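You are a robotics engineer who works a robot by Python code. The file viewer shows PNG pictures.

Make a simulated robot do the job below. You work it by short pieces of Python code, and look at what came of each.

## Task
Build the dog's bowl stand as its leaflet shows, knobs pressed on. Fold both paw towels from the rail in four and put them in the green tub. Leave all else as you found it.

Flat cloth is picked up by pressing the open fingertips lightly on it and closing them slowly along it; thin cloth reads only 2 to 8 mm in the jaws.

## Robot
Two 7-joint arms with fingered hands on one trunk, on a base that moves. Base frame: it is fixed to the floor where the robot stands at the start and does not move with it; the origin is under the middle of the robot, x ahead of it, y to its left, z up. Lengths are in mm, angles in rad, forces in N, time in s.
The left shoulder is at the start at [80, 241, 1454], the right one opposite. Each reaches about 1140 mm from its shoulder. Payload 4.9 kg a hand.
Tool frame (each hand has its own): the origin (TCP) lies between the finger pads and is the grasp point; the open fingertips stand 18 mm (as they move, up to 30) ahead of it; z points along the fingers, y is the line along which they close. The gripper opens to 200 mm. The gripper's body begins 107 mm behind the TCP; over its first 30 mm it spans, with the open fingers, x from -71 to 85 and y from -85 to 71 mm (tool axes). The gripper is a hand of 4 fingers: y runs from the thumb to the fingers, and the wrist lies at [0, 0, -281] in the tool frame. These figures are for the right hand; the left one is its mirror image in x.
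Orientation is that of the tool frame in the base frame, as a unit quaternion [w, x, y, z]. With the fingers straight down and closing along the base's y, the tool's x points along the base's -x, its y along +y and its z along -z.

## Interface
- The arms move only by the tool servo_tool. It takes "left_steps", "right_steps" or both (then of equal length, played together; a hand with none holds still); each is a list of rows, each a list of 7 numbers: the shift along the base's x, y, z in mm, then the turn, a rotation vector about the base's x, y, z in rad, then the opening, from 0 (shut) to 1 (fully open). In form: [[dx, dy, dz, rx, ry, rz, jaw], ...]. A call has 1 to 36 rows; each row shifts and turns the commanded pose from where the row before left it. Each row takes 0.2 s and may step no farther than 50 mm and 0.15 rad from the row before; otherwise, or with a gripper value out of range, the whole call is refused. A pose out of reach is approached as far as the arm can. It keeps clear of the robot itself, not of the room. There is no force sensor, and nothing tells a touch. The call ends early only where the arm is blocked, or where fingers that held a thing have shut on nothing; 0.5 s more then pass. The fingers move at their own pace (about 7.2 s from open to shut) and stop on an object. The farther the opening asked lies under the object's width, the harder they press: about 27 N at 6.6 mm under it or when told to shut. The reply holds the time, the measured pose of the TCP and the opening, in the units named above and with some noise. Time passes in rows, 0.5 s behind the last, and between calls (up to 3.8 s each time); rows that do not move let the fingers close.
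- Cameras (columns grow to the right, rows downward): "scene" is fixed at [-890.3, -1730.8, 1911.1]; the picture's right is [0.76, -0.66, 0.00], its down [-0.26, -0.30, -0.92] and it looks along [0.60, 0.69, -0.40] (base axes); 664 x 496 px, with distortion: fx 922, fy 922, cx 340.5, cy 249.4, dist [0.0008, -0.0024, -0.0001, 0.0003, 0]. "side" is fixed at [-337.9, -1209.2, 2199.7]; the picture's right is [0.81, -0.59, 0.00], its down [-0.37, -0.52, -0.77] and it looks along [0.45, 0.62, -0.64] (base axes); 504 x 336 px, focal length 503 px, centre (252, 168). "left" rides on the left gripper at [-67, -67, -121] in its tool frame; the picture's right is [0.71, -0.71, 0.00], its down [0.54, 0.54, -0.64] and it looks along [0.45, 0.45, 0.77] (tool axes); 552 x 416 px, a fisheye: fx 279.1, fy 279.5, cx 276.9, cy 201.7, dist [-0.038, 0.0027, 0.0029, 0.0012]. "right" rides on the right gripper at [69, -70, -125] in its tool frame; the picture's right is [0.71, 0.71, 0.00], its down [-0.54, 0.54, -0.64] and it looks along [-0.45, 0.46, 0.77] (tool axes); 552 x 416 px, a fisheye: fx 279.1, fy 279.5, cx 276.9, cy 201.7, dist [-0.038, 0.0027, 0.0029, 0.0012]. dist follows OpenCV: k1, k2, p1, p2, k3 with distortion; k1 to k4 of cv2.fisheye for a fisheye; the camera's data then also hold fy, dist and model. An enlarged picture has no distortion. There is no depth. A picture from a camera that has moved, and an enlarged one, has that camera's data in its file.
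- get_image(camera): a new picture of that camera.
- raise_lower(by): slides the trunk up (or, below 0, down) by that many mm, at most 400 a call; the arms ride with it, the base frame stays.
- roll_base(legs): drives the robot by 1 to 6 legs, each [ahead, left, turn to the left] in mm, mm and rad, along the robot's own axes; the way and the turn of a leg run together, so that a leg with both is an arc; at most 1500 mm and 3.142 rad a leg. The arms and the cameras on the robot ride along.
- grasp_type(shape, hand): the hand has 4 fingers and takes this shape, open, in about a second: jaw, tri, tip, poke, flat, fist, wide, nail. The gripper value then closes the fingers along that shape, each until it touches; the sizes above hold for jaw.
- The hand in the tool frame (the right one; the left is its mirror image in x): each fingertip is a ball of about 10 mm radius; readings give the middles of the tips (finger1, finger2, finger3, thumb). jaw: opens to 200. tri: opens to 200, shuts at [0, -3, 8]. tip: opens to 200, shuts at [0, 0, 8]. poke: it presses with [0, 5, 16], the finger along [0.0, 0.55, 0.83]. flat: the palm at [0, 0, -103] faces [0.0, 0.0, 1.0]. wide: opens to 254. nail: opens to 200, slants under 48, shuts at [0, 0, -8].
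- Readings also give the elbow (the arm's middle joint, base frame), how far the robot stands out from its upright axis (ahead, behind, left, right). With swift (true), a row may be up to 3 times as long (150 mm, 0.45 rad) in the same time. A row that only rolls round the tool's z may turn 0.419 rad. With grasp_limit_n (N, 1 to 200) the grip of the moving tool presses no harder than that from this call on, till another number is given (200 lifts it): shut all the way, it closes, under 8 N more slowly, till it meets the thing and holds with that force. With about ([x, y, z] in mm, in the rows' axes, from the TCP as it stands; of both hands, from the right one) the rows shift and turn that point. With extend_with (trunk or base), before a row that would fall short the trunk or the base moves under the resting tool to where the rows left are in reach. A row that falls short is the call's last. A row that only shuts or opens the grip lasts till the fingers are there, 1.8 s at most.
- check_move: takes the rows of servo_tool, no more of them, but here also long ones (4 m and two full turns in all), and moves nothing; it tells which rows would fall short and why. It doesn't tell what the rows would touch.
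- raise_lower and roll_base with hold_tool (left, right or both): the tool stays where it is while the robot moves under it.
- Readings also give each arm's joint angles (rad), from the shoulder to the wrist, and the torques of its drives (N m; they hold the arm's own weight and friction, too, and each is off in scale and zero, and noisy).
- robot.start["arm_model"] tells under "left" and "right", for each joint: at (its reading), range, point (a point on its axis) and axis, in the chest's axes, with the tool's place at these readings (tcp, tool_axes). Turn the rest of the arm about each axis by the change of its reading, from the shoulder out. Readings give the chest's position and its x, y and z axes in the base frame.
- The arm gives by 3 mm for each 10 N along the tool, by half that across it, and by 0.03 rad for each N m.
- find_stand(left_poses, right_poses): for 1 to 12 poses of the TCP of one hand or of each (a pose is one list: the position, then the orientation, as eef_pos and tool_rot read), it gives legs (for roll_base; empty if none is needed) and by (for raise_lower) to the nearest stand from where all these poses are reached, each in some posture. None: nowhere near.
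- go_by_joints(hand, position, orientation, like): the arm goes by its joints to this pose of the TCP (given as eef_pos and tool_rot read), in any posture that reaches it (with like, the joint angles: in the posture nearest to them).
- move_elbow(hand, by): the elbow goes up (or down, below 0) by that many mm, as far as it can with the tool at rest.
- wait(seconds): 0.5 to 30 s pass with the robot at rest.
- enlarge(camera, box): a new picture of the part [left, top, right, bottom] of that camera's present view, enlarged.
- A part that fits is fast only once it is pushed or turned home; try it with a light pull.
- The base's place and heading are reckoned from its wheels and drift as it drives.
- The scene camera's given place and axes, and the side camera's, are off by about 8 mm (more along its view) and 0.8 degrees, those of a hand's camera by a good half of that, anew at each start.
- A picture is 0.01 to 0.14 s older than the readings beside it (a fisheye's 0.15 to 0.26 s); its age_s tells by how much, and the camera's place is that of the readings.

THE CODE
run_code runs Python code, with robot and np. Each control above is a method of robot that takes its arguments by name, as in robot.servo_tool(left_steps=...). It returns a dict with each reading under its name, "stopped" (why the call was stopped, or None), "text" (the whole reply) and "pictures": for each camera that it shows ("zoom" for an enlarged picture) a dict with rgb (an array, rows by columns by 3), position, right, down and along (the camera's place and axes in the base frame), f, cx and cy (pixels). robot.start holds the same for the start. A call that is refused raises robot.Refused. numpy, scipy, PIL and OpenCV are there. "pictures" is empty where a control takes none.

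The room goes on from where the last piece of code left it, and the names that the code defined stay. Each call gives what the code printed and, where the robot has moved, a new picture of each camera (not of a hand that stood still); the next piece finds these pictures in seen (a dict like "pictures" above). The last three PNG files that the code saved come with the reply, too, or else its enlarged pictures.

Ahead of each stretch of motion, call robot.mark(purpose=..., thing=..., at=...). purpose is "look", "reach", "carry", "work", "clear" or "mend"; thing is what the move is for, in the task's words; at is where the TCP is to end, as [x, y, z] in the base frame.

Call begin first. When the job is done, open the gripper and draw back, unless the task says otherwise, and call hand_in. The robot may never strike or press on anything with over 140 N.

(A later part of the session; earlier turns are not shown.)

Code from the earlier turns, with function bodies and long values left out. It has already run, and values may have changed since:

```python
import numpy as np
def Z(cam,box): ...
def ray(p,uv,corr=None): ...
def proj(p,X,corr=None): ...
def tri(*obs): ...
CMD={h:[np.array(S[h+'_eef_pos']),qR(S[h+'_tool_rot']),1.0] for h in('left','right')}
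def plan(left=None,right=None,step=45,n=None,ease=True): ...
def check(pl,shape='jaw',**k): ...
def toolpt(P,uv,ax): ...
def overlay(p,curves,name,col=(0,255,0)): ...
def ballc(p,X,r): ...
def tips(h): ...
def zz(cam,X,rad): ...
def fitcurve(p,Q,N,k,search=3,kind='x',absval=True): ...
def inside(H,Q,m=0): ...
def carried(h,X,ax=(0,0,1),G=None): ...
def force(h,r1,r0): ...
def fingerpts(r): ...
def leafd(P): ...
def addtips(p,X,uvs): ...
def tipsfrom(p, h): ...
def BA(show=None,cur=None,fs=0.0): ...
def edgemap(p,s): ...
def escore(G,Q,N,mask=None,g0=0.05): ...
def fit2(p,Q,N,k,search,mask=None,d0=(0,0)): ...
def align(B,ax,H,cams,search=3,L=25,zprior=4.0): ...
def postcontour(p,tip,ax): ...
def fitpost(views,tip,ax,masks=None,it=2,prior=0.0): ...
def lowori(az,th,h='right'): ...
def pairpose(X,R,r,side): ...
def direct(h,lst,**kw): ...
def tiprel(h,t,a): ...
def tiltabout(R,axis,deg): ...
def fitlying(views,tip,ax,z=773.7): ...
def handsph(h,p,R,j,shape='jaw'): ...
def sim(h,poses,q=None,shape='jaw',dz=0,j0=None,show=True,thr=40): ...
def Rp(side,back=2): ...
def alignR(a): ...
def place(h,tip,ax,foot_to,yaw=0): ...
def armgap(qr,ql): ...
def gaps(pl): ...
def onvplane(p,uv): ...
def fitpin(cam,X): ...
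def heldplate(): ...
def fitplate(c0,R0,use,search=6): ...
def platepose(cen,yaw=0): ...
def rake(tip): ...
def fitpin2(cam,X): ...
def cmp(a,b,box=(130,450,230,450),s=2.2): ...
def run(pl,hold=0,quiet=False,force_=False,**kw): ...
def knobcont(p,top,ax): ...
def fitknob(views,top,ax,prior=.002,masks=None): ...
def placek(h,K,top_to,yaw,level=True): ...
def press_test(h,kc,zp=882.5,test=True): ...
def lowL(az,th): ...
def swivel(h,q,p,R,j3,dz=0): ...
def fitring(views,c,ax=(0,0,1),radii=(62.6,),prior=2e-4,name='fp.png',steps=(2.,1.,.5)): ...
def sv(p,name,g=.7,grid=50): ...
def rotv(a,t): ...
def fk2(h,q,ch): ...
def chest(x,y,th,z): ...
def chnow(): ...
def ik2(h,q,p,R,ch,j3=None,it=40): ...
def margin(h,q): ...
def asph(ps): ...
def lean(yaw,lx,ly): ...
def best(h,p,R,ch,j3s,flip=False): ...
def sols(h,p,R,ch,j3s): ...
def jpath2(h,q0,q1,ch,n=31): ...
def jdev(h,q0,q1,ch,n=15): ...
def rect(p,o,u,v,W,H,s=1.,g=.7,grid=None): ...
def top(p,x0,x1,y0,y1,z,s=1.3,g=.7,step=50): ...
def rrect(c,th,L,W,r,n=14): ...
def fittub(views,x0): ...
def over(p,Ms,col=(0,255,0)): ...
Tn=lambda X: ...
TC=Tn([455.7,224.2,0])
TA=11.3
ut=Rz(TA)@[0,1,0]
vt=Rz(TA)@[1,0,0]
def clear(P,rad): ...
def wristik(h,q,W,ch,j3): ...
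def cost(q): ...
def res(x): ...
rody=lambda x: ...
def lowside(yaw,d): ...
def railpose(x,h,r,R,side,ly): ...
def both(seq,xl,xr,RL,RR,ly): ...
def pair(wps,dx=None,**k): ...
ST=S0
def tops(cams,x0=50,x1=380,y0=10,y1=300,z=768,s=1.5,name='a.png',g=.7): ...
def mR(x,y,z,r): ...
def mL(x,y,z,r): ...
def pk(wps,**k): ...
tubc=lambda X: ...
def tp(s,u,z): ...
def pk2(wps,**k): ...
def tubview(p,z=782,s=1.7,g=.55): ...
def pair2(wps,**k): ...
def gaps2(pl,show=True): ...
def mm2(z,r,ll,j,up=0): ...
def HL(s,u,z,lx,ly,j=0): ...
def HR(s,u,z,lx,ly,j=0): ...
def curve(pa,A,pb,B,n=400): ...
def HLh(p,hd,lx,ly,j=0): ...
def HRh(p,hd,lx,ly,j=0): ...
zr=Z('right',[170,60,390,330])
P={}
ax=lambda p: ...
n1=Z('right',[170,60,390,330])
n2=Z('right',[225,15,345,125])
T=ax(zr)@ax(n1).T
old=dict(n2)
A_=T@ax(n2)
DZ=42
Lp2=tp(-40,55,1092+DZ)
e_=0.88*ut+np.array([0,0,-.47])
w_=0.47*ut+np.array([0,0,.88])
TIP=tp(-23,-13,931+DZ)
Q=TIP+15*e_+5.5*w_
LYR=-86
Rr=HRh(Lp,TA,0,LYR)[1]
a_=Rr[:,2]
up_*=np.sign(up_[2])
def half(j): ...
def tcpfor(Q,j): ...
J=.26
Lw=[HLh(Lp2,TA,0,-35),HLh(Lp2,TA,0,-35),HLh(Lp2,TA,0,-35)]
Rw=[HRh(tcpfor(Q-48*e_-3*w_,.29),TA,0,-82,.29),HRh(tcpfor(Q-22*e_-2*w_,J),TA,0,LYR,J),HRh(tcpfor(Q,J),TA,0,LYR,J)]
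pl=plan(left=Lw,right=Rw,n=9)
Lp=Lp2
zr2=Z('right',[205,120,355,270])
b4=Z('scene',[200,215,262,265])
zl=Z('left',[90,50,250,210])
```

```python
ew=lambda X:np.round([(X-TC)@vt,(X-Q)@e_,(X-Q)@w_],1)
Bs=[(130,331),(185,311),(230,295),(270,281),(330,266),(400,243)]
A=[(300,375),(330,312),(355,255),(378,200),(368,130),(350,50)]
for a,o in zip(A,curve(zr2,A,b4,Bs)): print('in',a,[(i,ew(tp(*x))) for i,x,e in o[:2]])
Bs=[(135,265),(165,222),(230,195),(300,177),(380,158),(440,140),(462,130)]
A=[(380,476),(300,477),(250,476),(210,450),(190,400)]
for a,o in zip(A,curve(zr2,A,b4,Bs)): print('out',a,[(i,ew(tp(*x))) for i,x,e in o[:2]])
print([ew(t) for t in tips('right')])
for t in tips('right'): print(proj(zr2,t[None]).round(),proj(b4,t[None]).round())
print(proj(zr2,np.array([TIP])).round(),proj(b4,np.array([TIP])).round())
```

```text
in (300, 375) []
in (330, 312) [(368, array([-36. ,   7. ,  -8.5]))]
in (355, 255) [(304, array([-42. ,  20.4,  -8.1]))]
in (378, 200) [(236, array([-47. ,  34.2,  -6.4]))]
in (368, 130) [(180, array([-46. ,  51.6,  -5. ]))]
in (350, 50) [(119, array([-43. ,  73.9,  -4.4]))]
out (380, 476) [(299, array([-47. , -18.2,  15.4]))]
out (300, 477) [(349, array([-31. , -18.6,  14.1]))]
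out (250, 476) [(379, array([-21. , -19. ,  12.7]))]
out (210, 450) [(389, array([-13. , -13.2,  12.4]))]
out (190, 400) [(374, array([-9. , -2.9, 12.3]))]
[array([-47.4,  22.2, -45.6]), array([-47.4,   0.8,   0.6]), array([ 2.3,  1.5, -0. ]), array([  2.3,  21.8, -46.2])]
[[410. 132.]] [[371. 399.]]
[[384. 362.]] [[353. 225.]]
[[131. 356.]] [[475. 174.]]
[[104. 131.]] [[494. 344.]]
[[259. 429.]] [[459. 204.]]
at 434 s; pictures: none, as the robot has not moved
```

```python
js=[.233,.206,.179,.152,.125,.098,.07,.045]
Rw=[HRh(tcpfor(Q-vt*2.5*(i+1)/8+0.5*w_,max(j,.05)),TA,0,LYR,j) for i,j in enumerate(js)]
Rw.append((Rw[-1][0],Rw[-1][1],0))
pl=direct('right',Rw)
robot.mark(purpose='mend',thing='orange paw towel: pinch the inner layer',at=list(map(float,Rw[-1][0])))
r=run(pl,grasp_limit_n=8)
zr2=Z('right',[205,120,355,270]); sv(zr2,'/tmp/zr2.png',.4)
b4=Z('scene',[200,215,262,265]); sv(b4,'/tmp/b4.png',.55)
print([ew(t) for t in tips('right')], np.round(ST['right_fingertips'],1))
```

```text
t 436.6 stopped: None
left [409.2, 266.2, 1133.0] err [ 0.5  1.7 -1. ] [ 0.001 -0.    -0.004] w 20.1 elbow [49.0, 30.0, 1231.0] q [-0.72  0.66  0.24  1.36 -0.81 -1.9  -1.05]
right [434.8, 209.9, 961.0] err [ 0.   2.1 -0.2] [ 0.005 -0.    -0.001] w 0.0 elbow [401.0, -336.0, 1287.0] q [ 0.75  0.97 -2.24  1.1   0.66  0.79 -0.44]
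chest [-160.5, -202.5, 1560.1] base [-167.4, -203.5, 0.677]
[array([-33.6,  12.8, -10.1]), array([-35.3,   3.6,   1.9]), array([-11.5,   1.9,   2.6]), array([-19.6,  11.4, -11.3])] [[  9.1   3.   13.2]
 [ -0.2  14.6   9.8]
 [-17.9  -1.3   8.6]
 [ -0.4  -7.3  11.5]]
at 437 s; pictures: scene, right, side, zr2.png, b4.png
```

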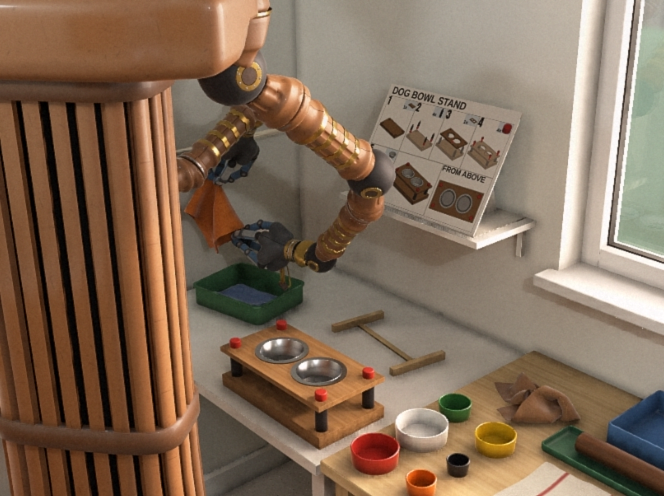

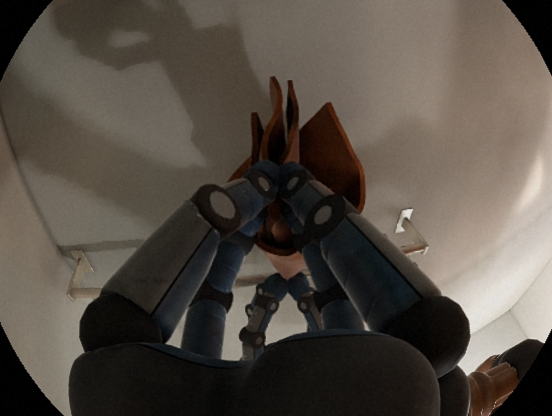

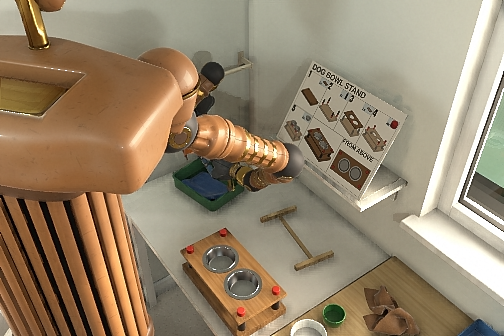

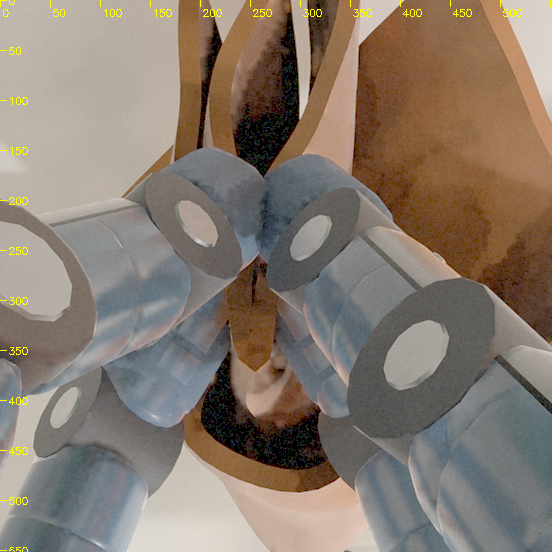

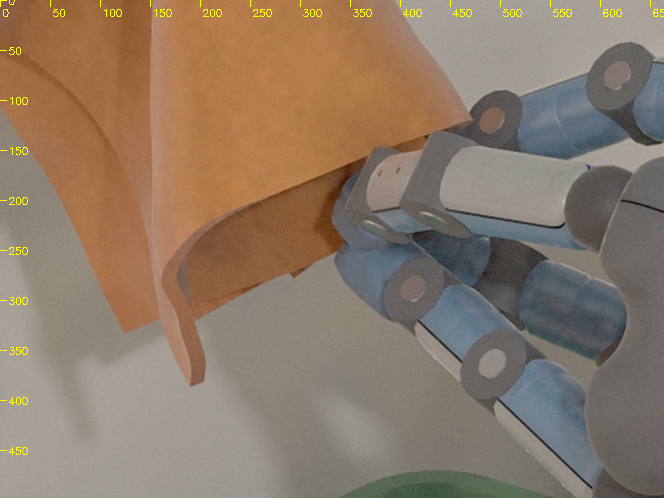

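```python
TR=np.array(ST['right_fingertips']); qoff=(TR[1]+TR[2])/2
TL=np.array(ST['left_fingertips']); aoff=(TL[2]+TL[3])/2
A0=CMD['left'][0]+CMD['left'][1]@aoff; Q0=CMD['right'][0]+CMD['right'][1]@qoff; RAD=np.linalg.norm(Q0-A0)
print(tubc(A0),tubc(Q0),RAD)
def Rat(A,ds,th,ly,lx=0,rad=None):
    rad=rad or RAD; rr=np.sqrt(rad**2-ds**2); t=np.radians(th)
    Qp=A+ds*vt-ut*rr*np.cos(t)+np.array([0,0,-rr*np.sin(t)]); R_=HRh(A,TA,lx,ly)[1]
    return (Qp-R_@qoff,R_,0)
pl=plan(right=[Rat(A0,0,68,-86),Rat(A0,-14,66,-86,rad=RAD-1),Rat(A0,-20,61,-84,rad=RAD-1)],n=7)
check(pl,j0=.05)
robot.mark(purpose='mend',thing='orange paw towel: seat the inner layer in the outer fold',at=list(map(float,pl['right'][1][-1][0])))
r=run(pl)
zr2=Z('right',[185,70,385,300]); sv(zr2,'/tmp/zr2.png',.4)
b4=Z('scene',[190,205,262,265]); sv(b4,'/tmp/b4.png',.55)
zl=Z('left',[90,30,330,230]); sv(zl,'/tmp/zl.png',.55)
```

```text
[ -40.   66. 1136.] [-24.   4. 972.] 176.14638011997906
right 7 rows; ikerr 0.0001 q [ 0.9   1.   -2.27  1.32  0.62  0.65 -0.49] elbow [ 405. -390. 1294.] 
  hand {'tub': (35, 0)} arm {}
every row is in reach
right fingertips at the last pose, as now bent (base frame): [[394.0, 190.0, 968.0], [392.0, 189.0, 982.0], [414.0, 192.0, 981.0], [407.0, 191.0, 967.0]]
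t 440.8 stopped: None
left [409.1, 266.3, 1132.9] err [ 0.4  1.8 -1.1] [-0.     0.002 -0.004] w 20.1 elbow [49.0, 30.0, 1231.0] q [-0.72  0.66  0.24  1.36 -0.81 -1.9  -1.06]
right [403.9, 180.3, 973.7] err [0.3 1.7 0.3] [ 0.007 -0.     0.004] w 0.0 elbow [409.0, -383.0, 1299.0] q [ 0.87  1.01 -2.29  1.31  0.66  0.68 -0.51]
chest [-160.7, -202.8, 1559.9] base [-167.4, -203.5, 0.677]
at 442 s; pictures: scene, right, side, zr2.png, b4.png, zl.png
```

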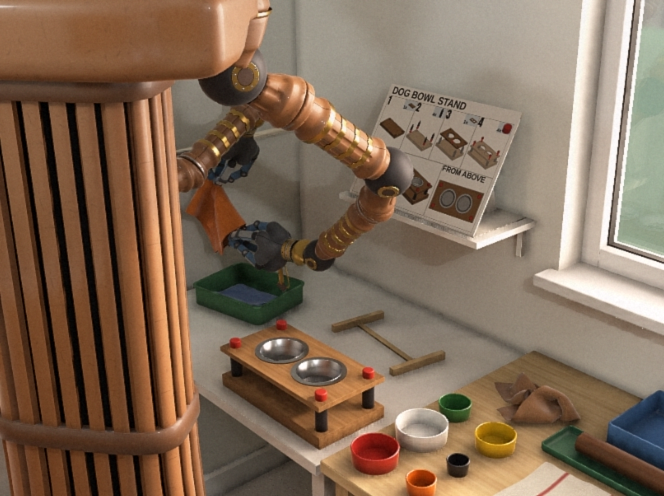

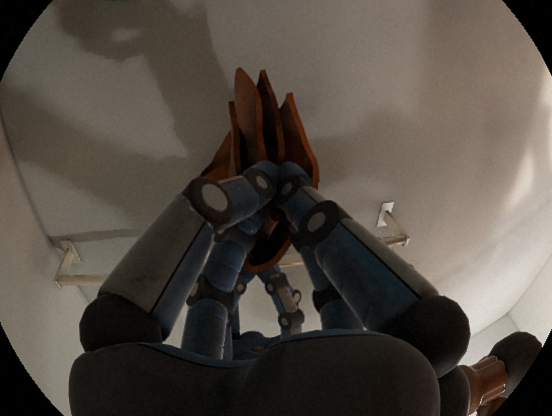

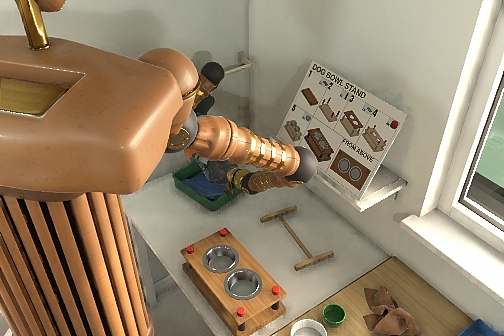

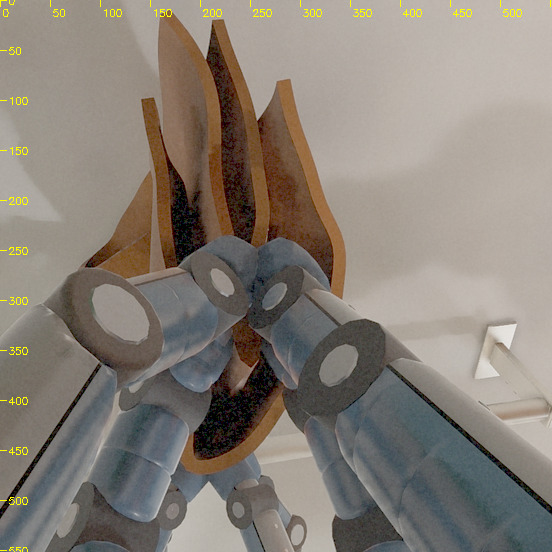

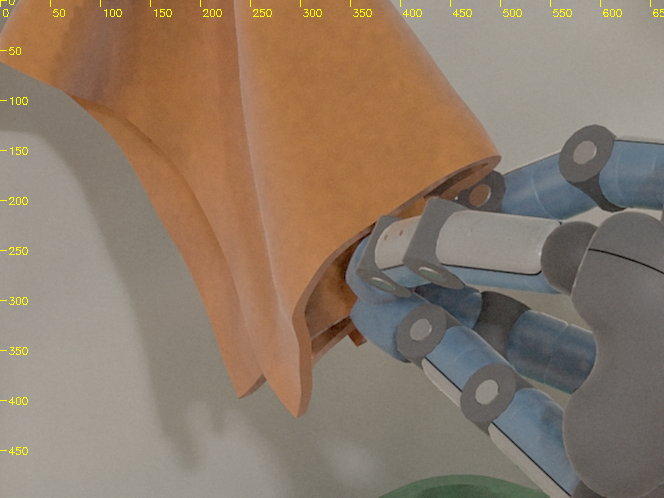

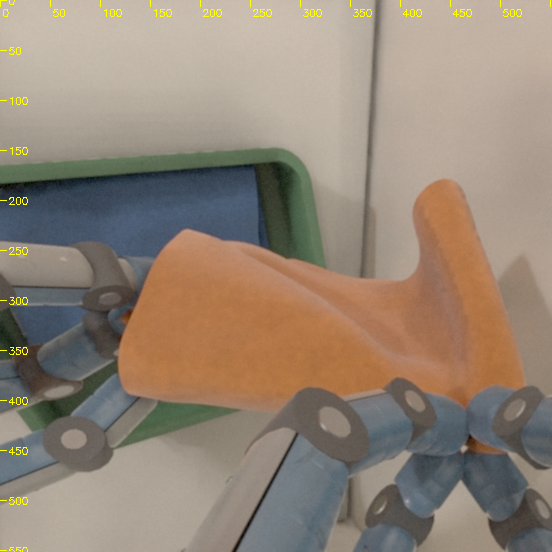

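```python
def rig(s,u,z,ds,th,lx,ll,lr,rad=None,j=0,lxr=None):
    A=tp(s,u,z); RL_=HLh(A,TA,lx,ll)[1]; pr=Rat(A,ds,th,lr,lx if lxr is None else lxr,rad or RAD-2)
    return (A-RL_@aoff,RL_,j),(pr[0],pr[1],j)
W=[rig(-40,66,1130,-16,52,0,-33,-76),rig(-40,68,1105,-11,40,0,-27,-62),rig(-36,70,1065,-5,26,-5,-20,-46),rig(-28,74,1025,-1,13,-14,-12,-32),rig(-20,78,995,0,3,-24,-6,-22)]
pl=plan(left=[w[0] for w in W],right=[w[1] for w in W],n=17)
check(pl,j0=.05); gaps2(pl)
```

```text
left 17 rows; ikerr 0.0002 q [-0.6   0.39  0.33  1.54 -0.14 -1.48 -1.  ] elbow [ -54.   64. 1160.] 
  hand {'rod': (29, 10)} arm {'rod': (69, 16)}
right 17 rows; ikerr 0.0 q [ 0.78  1.37 -2.21  1.91  0.47 -0.85 -0.26] elbow [ 480. -354. 1448.] 
  hand {} arm {}
every row is in reach
left fingertips at the last pose, as now bent (base frame): [[421.0, 275.0, 991.0], [436.0, 276.0, 997.0], [435.0, 293.0, 999.0], [414.0, 292.0, 989.0]]
right fingertips at the last pose, as now bent (base frame): [[455.0, 109.0, 974.0], [448.0, 120.0, 980.0], [468.0, 122.0, 990.0], [468.0, 109.0, 981.0]]
gap [110, 103, 99, 94, 89, 85, 84, 84, 84, 84, 84, 84, 83, 81, 80, 78, 77]
at 442 s; pictures: scene, side
```

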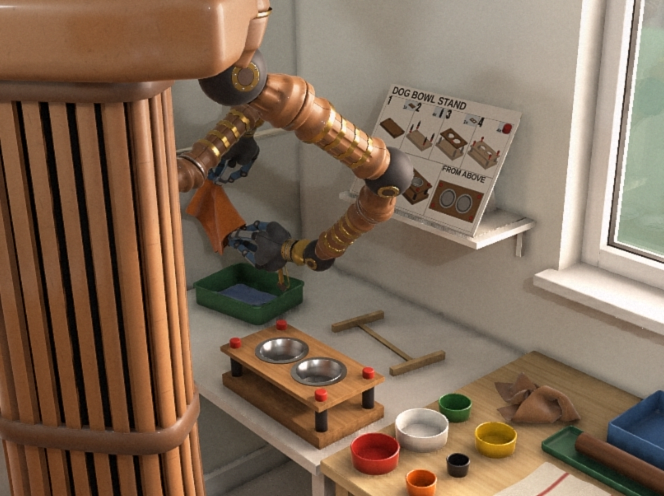

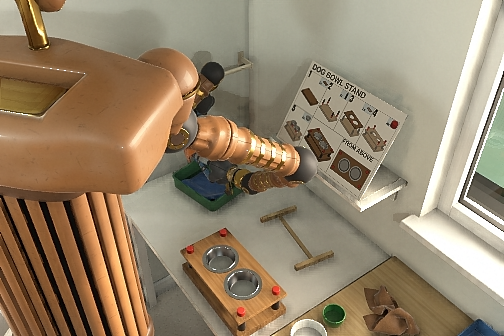

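```python
W=[rig(-40,66,1130,-16,52,0,-33,-80),rig(-40,68,1105,-11,40,0,-27,-69),rig(-36,70,1065,-5,26,-5,-20,-56),rig(-28,74,1025,-1,13,-14,-12,-43),rig(-20,78,995,0,3,-24,-6,-32)]
pl=plan(left=[w[0] for w in W],right=[w[1] for w in W],n=17)
check(pl,j0=.05); gaps2(pl)
robot.mark(purpose='mend',thing='orange paw towel: lift its ridge level again',at=list(map(float,pl['right'][1][-1][0])))
r=run(pl)
zr2=Z('right',[185,30,405,260]); sv(zr2,'/tmp/zr2.png',.4)
b4=Z('scene',[190,205,290,290]); sv(b4,'/tmp/b4.png',.55)
zl=Z('left',[40,0,380,240]); sv(zl,'/tmp/zl.png',.55)
print(np.round(ST['right_fingertips'],1),np.round(ST['left_fingertips'],1))
```

```text
left 17 rows; ikerr 0.0002 q [-0.6   0.39  0.33  1.54 -0.14 -1.48 -1.  ] elbow [ -54.   64. 1160.] 
  hand {'rod': (29, 10)} arm {'rod': (69, 16)}
right 17 rows; ikerr 0.0 q [ 0.98  1.22 -2.16  1.9   0.38 -0.7  -0.46] elbow [ 450. -430. 1385.] 
  hand {} arm {}
every row is in reach
left fingertips at the last pose, as now bent (base frame): [[421.0, 275.0, 991.0], [436.0, 276.0, 997.0], [435.0, 293.0, 999.0], [414.0, 292.0, 989.0]]
right fingertips at the last pose, as now bent (base frame): [[456.0, 111.0, 972.0], [448.0, 120.0, 980.0], [468.0, 122.0, 990.0], [468.0, 110.0, 978.0]]
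gap [112, 108, 105, 101, 97, 95, 94, 94, 93, 93, 93, 92, 91, 90, 89, 89, 88]
t 445.9 stopped: None
left [424.4, 281.7, 997.6] err [ 0.   1.7 -1.2] [ 0.001 -0.003 -0.003] w 20.5 elbow [-49.0, 48.0, 1162.0] q [-0.7   0.4   0.48  1.54 -0.18 -1.46 -1.05]
right [458.3, 107.8, 986.6] err [-0.1  1.9 -0.3] [0.004 0.002 0.007] w 0.0 elbow [440.0, -439.0, 1368.0] q [ 1.    1.18 -2.13  1.9   0.4  -0.71 -0.54]
chest [-161.3, -202.6, 1559.8] base [-167.4, -203.5, 0.677]
[[  7.7   3.4  12.2]
 [ -0.7  14.8  10.2]
 [-13.8  -3.1   8.6]
 [  0.2  -7.9   9.9]] [[ -9.7   0.    4.7]
 [ -0.4  12.1   4.3]
 [ 13.4   1.8   5.1]
 [ -0.3 -15.5   4.8]]
at 446 s; pictures: scene, right, left, side, zr2.png, b4.png, zl.png
```

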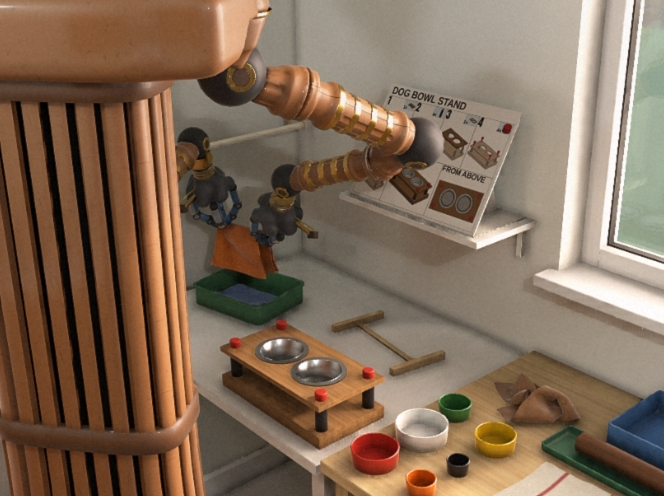

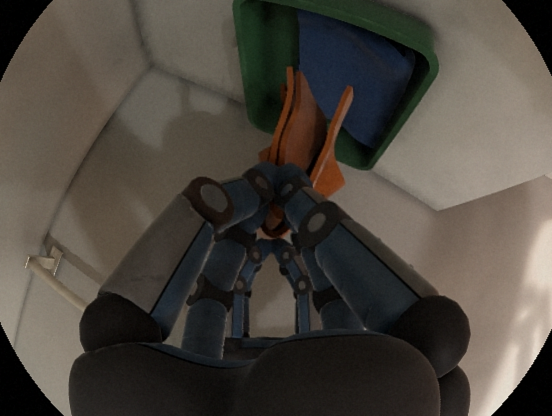

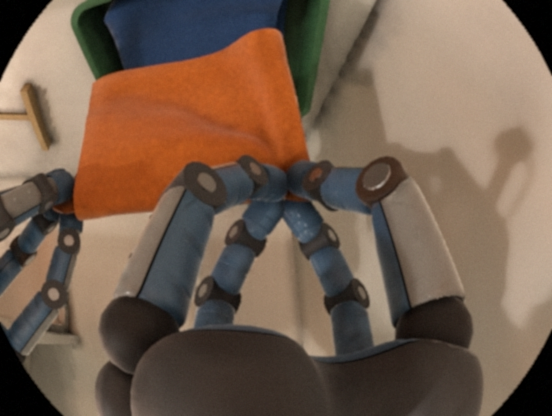

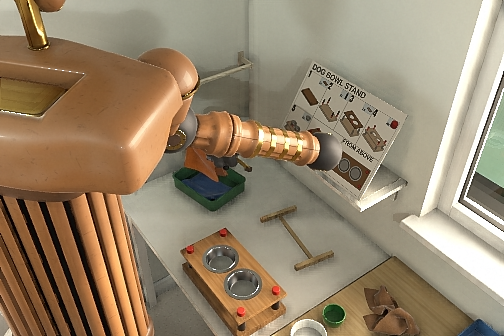

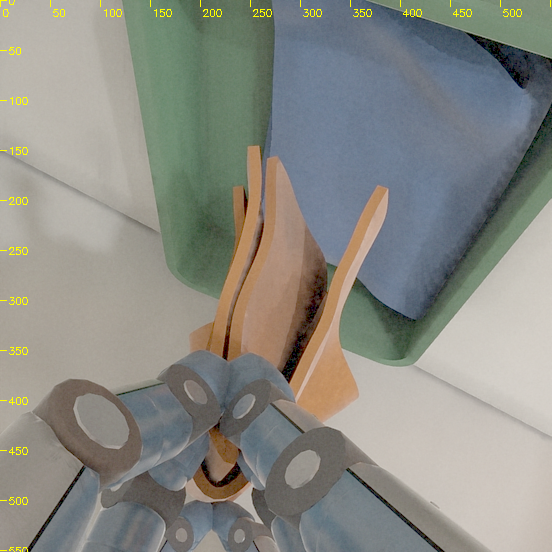

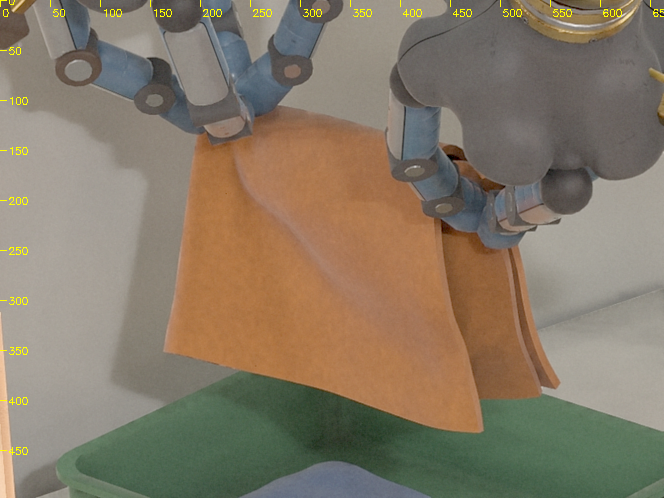

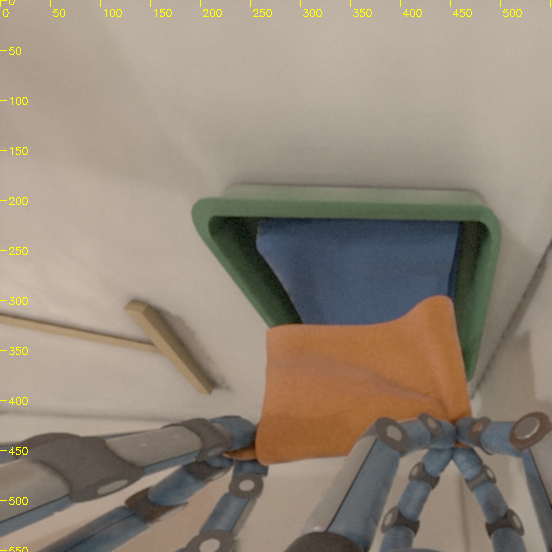

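```python
s4=Z('side',[180,148,235,195]); sv(s4,'/tmp/s4.png',.6)
for n,o in dict(onear=[(zr2,(383,187)),(b4,(481,431)),(zl,(267,326))], inear=[(zr2,(274,158)),(b4,(540,394))], ifar=[(zr2,(254,147)),(b4,(557,385))], nearL=[(b4,(164,351)),(zl,(448,298)),(zr2,(358,396))], otip=[(zr2,(220,500)),(b4,(452,146))]).items():
    X,e=tri(*o); P[n]=X; print(n,tubc(X),e)
o,d=ray(zr2,(238,187)); print([tubc(o+d*t) for t in (220,240,260,280)])
print(tubc(CMD['right'][0]+CMD['right'][1]@qoff),tubc(CMD['left'][0]+CMD['left'][1]@aoff))
```

```text
onear [-39. -99. 871.] [0.5, 1.8, 2.0]
inear [  5. -98. 875.] [0.3, 0.3]
ifar [  13. -102.  878.] [0.0, 0.0]
nearL [-72.  71. 881.] [0.6, 2.4, 2.9]
otip [ -30.  -82. 1006.] [0.8, 0.8]
[array([  11., -103.,  899.]), array([ 16., -89., 886.]), array([ 21., -74., 874.]), array([ 26., -59., 862.])]
[-20. -96. 986.] [-20.  78. 995.]
at 446 s; pictures: s4.png
```

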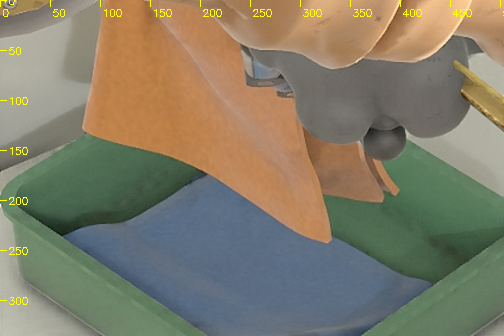

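```python
W1=[rig(60,78,985,0,3,-42,-3,-28),rig(150,78,966,0,3,-54,-1,-25),rig(180,78,945,0,3,-57,0,-24),rig(176,79,920,0,3,-57,0,-24)]
W2=[rig(158,80,903,0,3,-57,0,-24),rig(107,81,893,0,3,-54,1,-24),rig(52,81,879,0,3,-50,1,-24,lxr=-48),rig(2,81,864,0,2.5,-47,1,-24,lxr=-44),rig(-48,81,855,0,2,-46,1,-24,lxr=-42)]
W=W1+W2
pl=plan(left=[w[0] for w in W],right=[w[1] for w in W],n=34)
check(pl,j0=.05); gaps2(pl)
print([ (tubc(p).tolist()) for p,_,_ in pl['left'][1]])
```

```text
left 34 rows; ikerr 0.0001 q [-0.66  0.11  0.46  1.43  0.27 -0.77 -1.22] elbow [-173.   54. 1119.] 
  hand {'wally': (34, 15), 'rod': (39, 10), 'tub': (22, 33)} arm {'rod': (36, 10)}
right 34 rows; ikerr 0.0001 q [ 1.06  0.75 -2.22  1.67 -0.27 -0.9  -0.5 ] elbow [ 324. -418. 1216.] 
  hand {'tub': (3, 33)} arm {}
every row is in reach
left fingertips at the last pose, as now bent (base frame): [[394.0, 272.0, 850.0], [405.0, 273.0, 861.0], [404.0, 290.0, 863.0], [389.0, 289.0, 847.0]]
right fingertips at the last pose, as now bent (base frame): [[431.0, 108.0, 836.0], [422.0, 118.0, 840.0], [438.0, 118.0, 855.0], [441.0, 107.0, 846.0]]
gap [88, 88, 88, 88, 87, 87, 87, 87, 87, 87, 87, 86, 86, 86, 86, 86, 86, 86, 86, 86, 86, 87, 87, 87, 87, 87, 87, 87, 87, 87, 87, 87, 87, 87]
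[[-17.0, 67.0, 999.0], [-7.0, 67.0, 998.0], [4.0, 67.0, 996.0], [15.0, 67.0, 995.0], [27.0, 67.0, 993.0], [39.0, 67.0, 991.0], [51.0, 67.0, 990.0], [65.0, 67.0, 987.0], [80.0, 67.0, 985.0], [95.0, 67.0, 982.0], [110.0, 68.0, 979.0], [125.0, 68.0, 976.0], [140.0, 68.0, 971.0], [154.0, 68.0, 966.0], [167.0, 68.0, 959.0], [176.0, 68.0, 947.0], [174.0, 68.0, 932.0], [169.0, 69.0, 918.0], [157.0, 70.0, 908.0], [143.0, 70.0, 903.0], [128.0, 70.0, 900.0], [113.0, 71.0, 898.0], [98.0, 71.0, 895.0], [83.0, 71.0, 892.0], [68.0, 71.0, 888.0], [53.0, 71.0, 884.0], [39.0, 71.0, 880.0], [24.0, 71.0, 875.0], [10.0, 71.0, 871.0], [-5.0, 71.0, 867.0], [-20.0, 71.0, 864.0], [-35.0, 71.0, 861.0], [-47.0, 71.0, 860.0], [-52.0, 71.0, 859.0]]
at 446 s; pictures: scene, side
```

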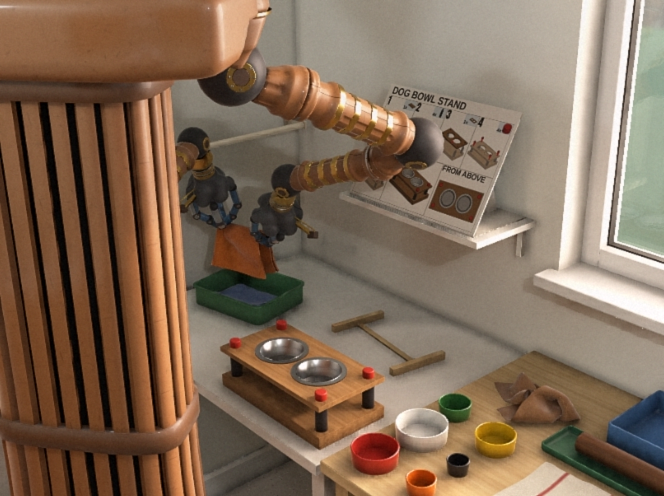

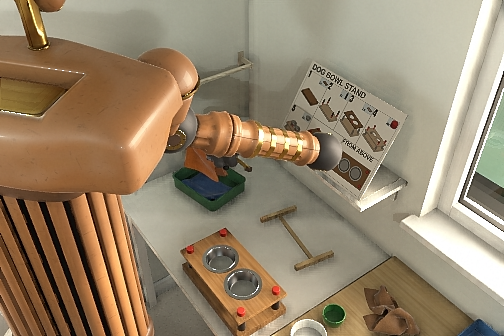

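```python
pl=plan(left=[w[0] for w in W1],right=[w[1] for w in W1],n=16)
check(pl,j0=.05)
robot.mark(purpose='carry',thing='orange paw towel',at=list(map(float,pl['left'][1][-1][0])))
r=run(pl)
zr2=Z('right',[215,30,465,280]); sv(zr2,'/tmp/zr2.png',.4)
b4=Z('scene',[240,215,340,300]); sv(b4,'/tmp/b4.png',.55)
zl=Z('left',[40,0,380,240]); sv(zl,'/tmp/zl.png',.55)
print(np.round(ST['right_fingertips'],1),np.round(ST['left_fingertips'],1))
```

```text
left 16 rows; ikerr 0.0003 q [-0.49  0.62  0.42  0.74  0.35 -0.42 -1.49] elbow [  26.  104. 1218.] 
  hand {'wally': (34, 13), 'rod': (39, 8)} arm {'rod': (36, 9)}
right 16 rows; ikerr 0.0002 q [ 0.83  0.91 -2.    1.32 -0.38 -0.69 -0.36] elbow [ 388. -357. 1271.] 
  hand {} arm {}
every row is in reach
left fingertips at the last pose, as now bent (base frame): [[615.0, 314.0, 914.0], [624.0, 314.0, 927.0], [623.0, 332.0, 929.0], [610.0, 331.0, 911.0]]
right fingertips at the last pose, as now bent (base frame): [[654.0, 150.0, 898.0], [644.0, 160.0, 900.0], [657.0, 159.0, 919.0], [661.0, 149.0, 910.0]]
t 450.5 stopped: None
left [614.2, 321.3, 923.3] err [0.6 2.  0.3] [-0.    -0.001 -0.002] w 20.5 elbow [25.0, 105.0, 1217.0] q [-0.48  0.62  0.4   0.74  0.37 -0.41 -1.5 ]
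right [648.2, 147.0, 911.5] err [-0.3  1.7 -0.1] [0.001 0.008 0.004] w 0.0 elbow [378.0, -363.0, 1259.0] q [ 0.86  0.87 -1.96  1.32 -0.39 -0.66 -0.44]
chest [-160.6, -201.8, 1559.4] base [-167.4, -203.5, 0.677]
[[  8.7   4.4  11.6]
 [ -1.1  15.2   9.8]
 [-13.8  -3.1   8.6]
 [  0.2  -7.9   9.9]] [[-10.1  -0.7   4.1]
 [ -0.4  12.1   4.3]
 [ 13.4   1.8   5.1]
 [ -0.3 -15.5   4.8]]
at 451 s; pictures: scene, right, left, side, zr2.png, b4.png, zl.png
```

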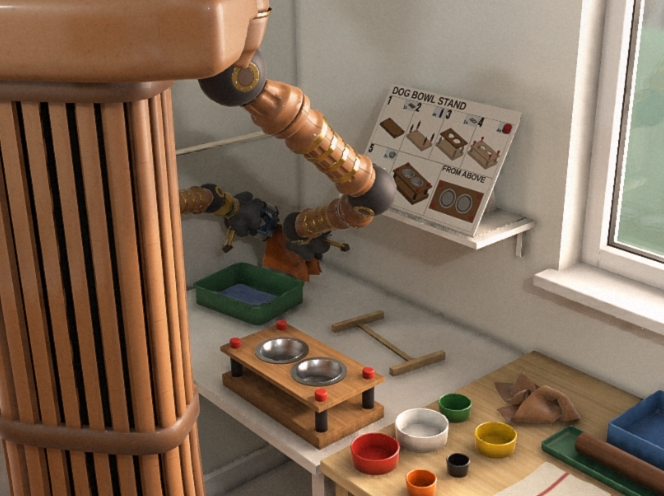

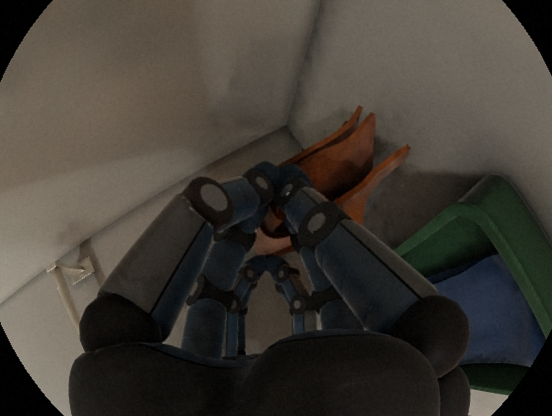

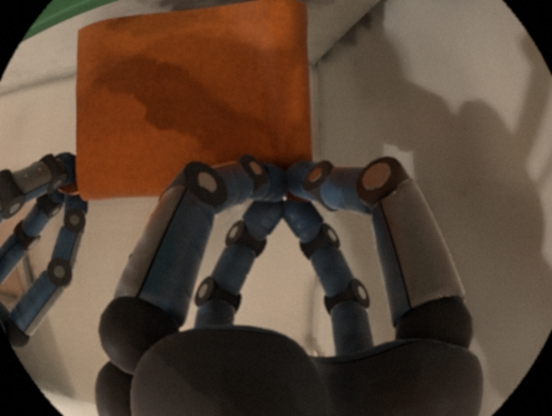

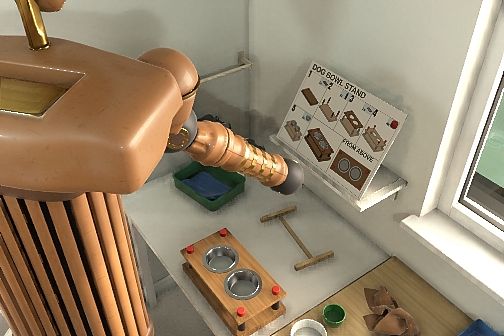

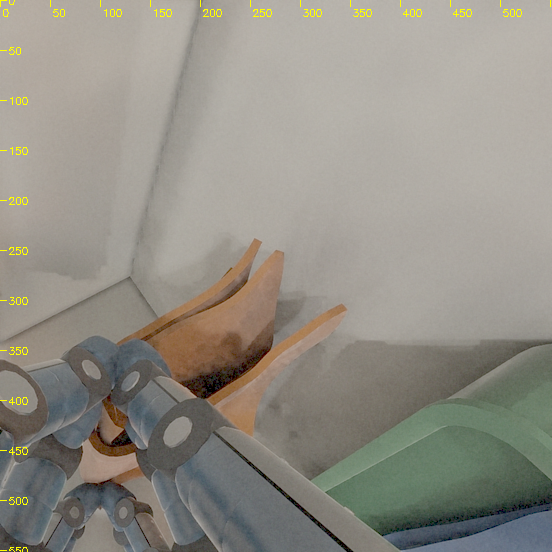

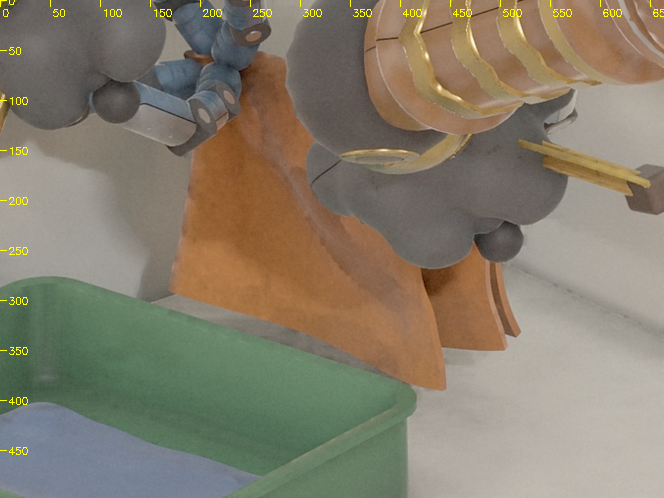

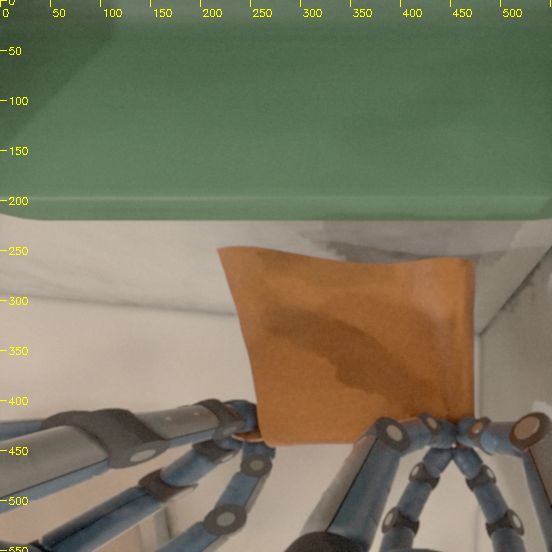

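```python
W2=[rig(157,80,903,0,3,-57,0,-23),rig(107,81,893,0,3,-54,1,-21,lxr=-52),rig(52,81,879,0,2.5,-50,1,-19,lxr=-45),rig(2,81,864,0,2,-47,1,-17,lxr=-38),rig(-48,81,853,0,1,-45,1,-16,lxr=-33)]
pl=plan(left=[w[0] for w in W2],right=[w[1] for w in W2],n=19)
check(pl,j0=.05); gaps2(pl)
pl_open={h:(v[0][-1:],[(v[1][-1][0],v[1][-1][1],.2)]) for h,v in pl.items()}
for h in pl: sim(h,pl_open[h][1],j0=.2)
```

```text
left 19 rows; ikerr 0.0002 q [-0.64  0.11  0.44  1.43  0.26 -0.79 -1.21] elbow [-170.   56. 1119.] 
  hand {'wally': (35, 0), 'tub': (21, 18)} arm {}
right 19 rows; ikerr 0.0002 q [ 0.96  0.78 -2.1   1.68  0.04 -1.06 -0.62] elbow [ 342. -389. 1226.] 
  hand {'tub': (11, 18)} arm {}
every row is in reach
left fingertips at the last pose, as now bent (base frame): [[393.0, 273.0, 848.0], [405.0, 273.0, 860.0], [404.0, 290.0, 861.0], [389.0, 289.0, 845.0]]
right fingertips at the last pose, as now bent (base frame): [[428.0, 106.0, 838.0], [421.0, 118.0, 843.0], [439.0, 118.0, 855.0], [439.0, 105.0, 847.0]]
gap [86, 85, 85, 84, 84, 83, 83, 82, 82, 81, 80, 80, 79, 79, 78, 78, 78, 78, 78]
left 1 rows; ikerr 0.0001 q [-0.66  0.11  0.47  1.43  0.26 -0.79 -1.21] elbow [-170.   54. 1119.] 
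  hand {'tub': (13, 0)} arm {}
right 1 rows; ikerr 0.0 q [ 0.94  0.79 -2.1   1.68  0.04 -1.06 -0.6 ] elbow [ 347. -387. 1230.] 
  hand {'tub': (1, 0)} arm {}
at 451 s; pictures: scene, side
```

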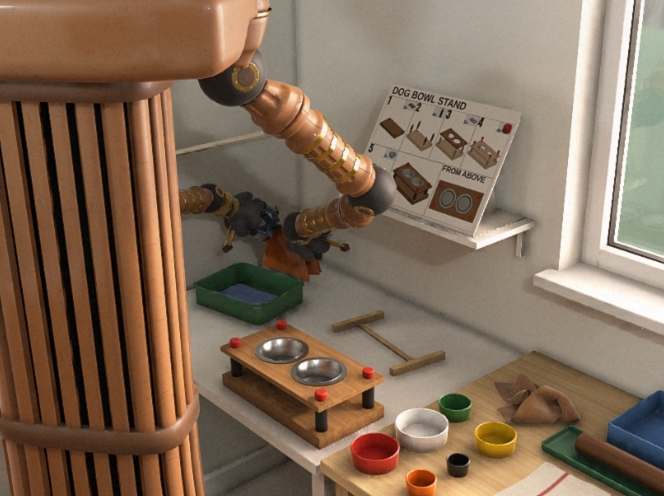

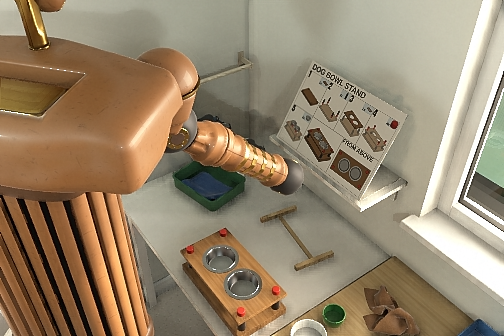

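```python
robot.mark(purpose='carry',thing='orange paw towel into the green tub',at=list(map(float,pl['left'][1][-1][0])))
r=run(pl)
zr2=Z('right',[185,30,385,260]); sv(zr2,'/tmp/zr2.png',.4)
b4=Z('scene',[225,262,310,318]); sv(b4,'/tmp/b4.png',.55)
s4=Z('side',[185,150,250,205]); sv(s4,'/tmp/s4.png',.6)
print(np.round(ST['right_fingertips'],1),np.round(ST['left_fingertips'],1))
```

```text
t 455.9 stopped: None
left [394.6, 280.0, 856.6] err [ 0.5  2.4 -0.3] [ 0.001  0.002 -0.002] w 20.1 elbow [-168.0, 55.0, 1120.0] q [-0.64  0.12  0.45  1.41  0.26 -0.78 -1.22]
right [427.5, 105.6, 854.2] err [-0.5  1.8  0.3] [ 0.002 -0.004  0.005] w 0.0 elbow [354.0, -383.0, 1236.0] q [ 0.92  0.81 -2.12  1.68  0.04 -1.05 -0.57]
chest [-162.8, -202.2, 1559.5] base [-167.4, -203.5, 0.677]
[[  8.7   4.4  11.6]
 [ -1.1  15.2   9.8]
 [-13.8  -3.1   8.6]
 [  0.2  -7.9   9.9]] [[-10.1  -0.7   4.1]
 [ -0.4  12.1   4.3]
 [ 13.4   1.8   5.1]
 [ -0.3 -15.5   4.8]]
at 456 s; pictures: scene, right, left, side, zr2.png, b4.png, s4.png
```

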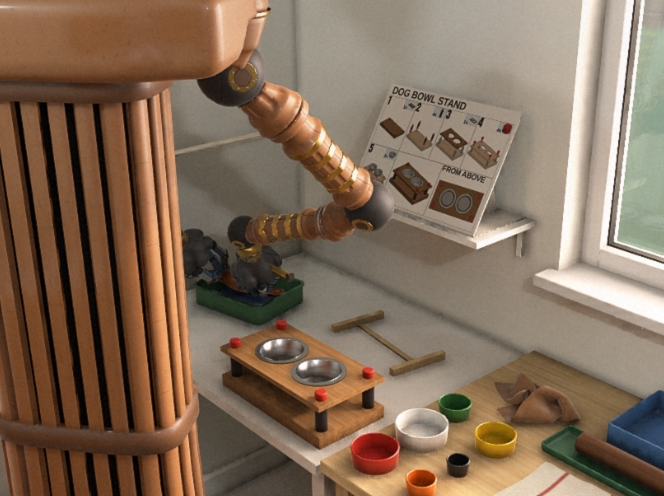

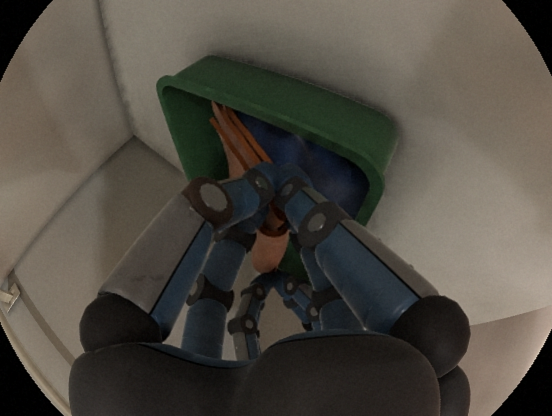

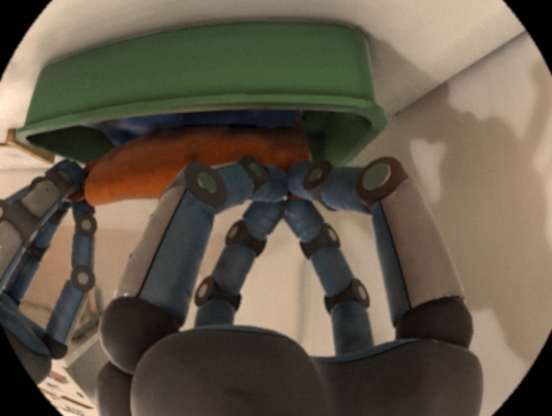

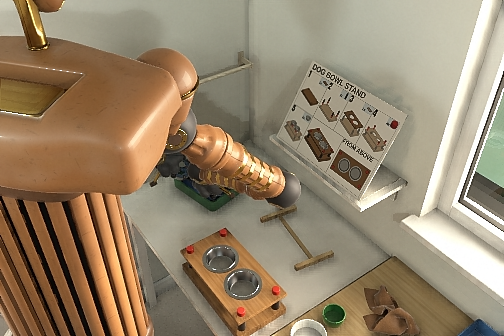

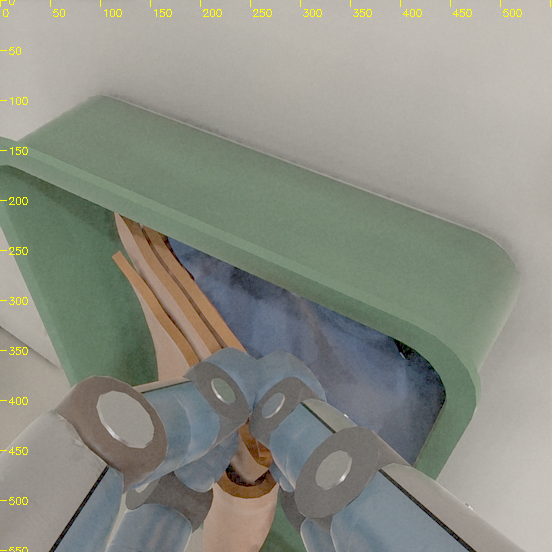

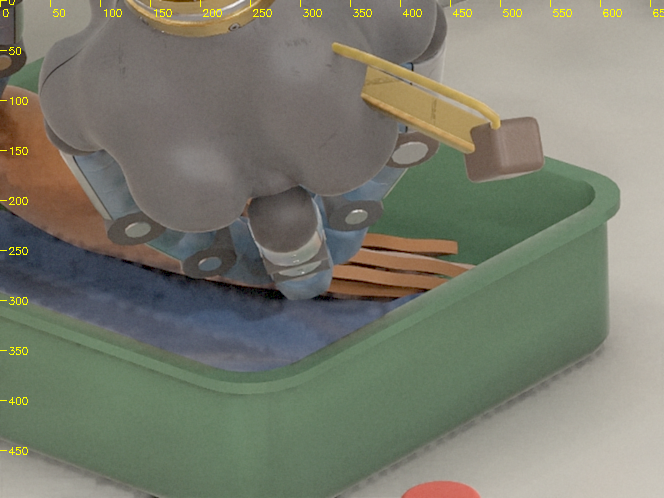

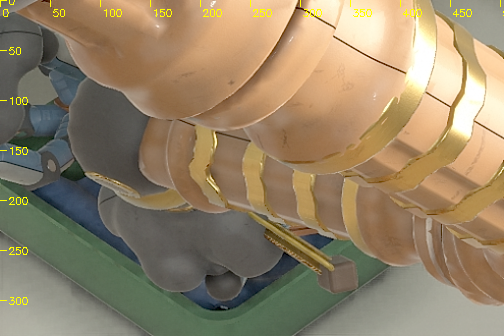

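```python
X,e=tri((zr2,(117,256)),(b4,(457,246))); print(tubc(X),e)
print(tubc(CMD['left'][0]),tubc(CMD['right'][0]))
l0=tubc(CMD['left'][0]); r0=tubc(CMD['right'][0])
Lw=[HL(-52,72,858,-45,1,.13),HL(-54,76,861,-45,2,.19),HL(-63,81,871,-44,2,.22),HL(-80,84,892,-40,2,.22),HL(-92,84,920,-34,1,.22)]
Rw=[HR(-53,-105,856,-33,-16,.06),HR(-54,-109,861,-33,-16,.13),HR(-60,-116,872,-33,-16,.18),HR(-72,-124,893,-31,-16,.2),HR(-82,-130,920,-28,-16,.22)]
pl={**direct('left',Lw),**direct('right',Rw)}
for h in pl:
    for i in range(5): 
        p,R,j=pl[h][1][i]; print(h,i,round(clear(*handsph(h,p,R,j,'jaw'))['tub']),end='; ')
check(pl,j0=.1)
```

```text
[ 53. -83. 801.] [0.5, 0.5]
[-52.  71. 857.] [ -53. -106.  854.]
left 0 17; left 1 16; left 2 21; left 3 41; left 4 70; right 0 11; right 1 12; right 2 21; right 3 43; right 4 71; left 5 rows; ikerr 0.0002 q [-0.63  0.12  0.46  1.65  0.15 -1.2  -1.12] elbow [-167.   57. 1120.] 
  hand {'tub': (16, 1)} arm {'rod': (38, 4)}
right 5 rows; ikerr 0.0002 q [ 1.02  0.9  -2.12  1.91  0.21 -1.17 -0.62] elbow [ 373. -420. 1266.] 
  hand {'tub': (11, 0)} arm {}
every row is in reach
left fingertips at the last pose, as now bent (base frame): [[350.0, 277.0, 912.0], [363.0, 278.0, 921.0], [363.0, 295.0, 922.0], [345.0, 294.0, 909.0]]
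right fingertips at the last pose, as now bent (base frame): [[402.0, 77.0, 905.0], [396.0, 89.0, 909.0], [415.0, 89.0, 920.0], [414.0, 76.0, 912.0]]
at 456 s; pictures: scene, side
```

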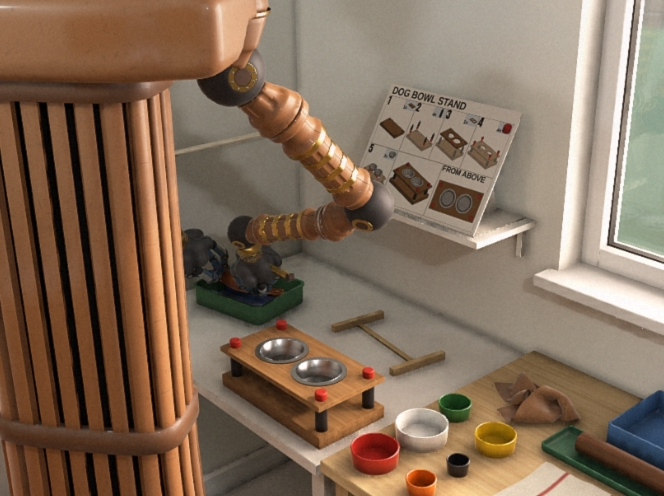

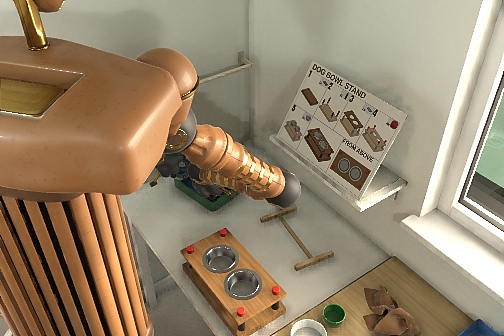

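```python
Lw=[HL(-52,71.5,857,-45,1,.13),HL(-52,73,858,-45,1,.16),HL(-54,77,861,-45,2,.19),HL(-63,82,871,-44,2,.22),HL(-80,84,892,-40,2,.25),HL(-92,84,920,-34,1,.27)]
Rw=[HR(-53,-106,855,-33,-16,.10),HR(-53,-107,857,-33,-16,.13),HR(-54,-111,862,-33,-16,.16),HR(-60,-118,873,-33,-16,.19),HR(-72,-125,894,-31,-16,.22),HR(-82,-130,920,-28,-16,.25)]
pl={**direct('left',Lw),**direct('right',Rw)}
robot.mark(purpose='clear',thing='orange paw towel',at=list(map(float,Lw[-1][0])))
r=run(pl)
zr2=Z('right',[165,30,405,290]); sv(zr2,'/tmp/zr2.png',.4)
b4=Z('scene',[190,245,315,330]); sv(b4,'/tmp/b4.png',.55)
s4=Z('side',[165,140,260,215]); sv(s4,'/tmp/s4.png',.6)
```

```text
t 457.7 stopped: None
left [353.2, 284.8, 919.2] err [ 1.2  2.1 -0.8] [ 0.005 -0.002  0.   ] w 53.6 elbow [-168.0, 56.0, 1120.1] q [-0.62  0.12  0.44  1.65  0.15 -1.19 -1.13]
right [404.1, 76.2, 920.1] err [0.4 1.4 0.1] [0.003 0.005 0.004] w 49.0 elbow [376.0, -420.0, 1266.0] q [ 1.01  0.9  -2.12  1.91  0.21 -1.16 -0.61]
chest [-162.4, -202.4, 1559.5] base [-167.4, -203.5, 0.677]
at 458 s; pictures: scene, right, left, side, zr2.png, b4.png, s4.png
```

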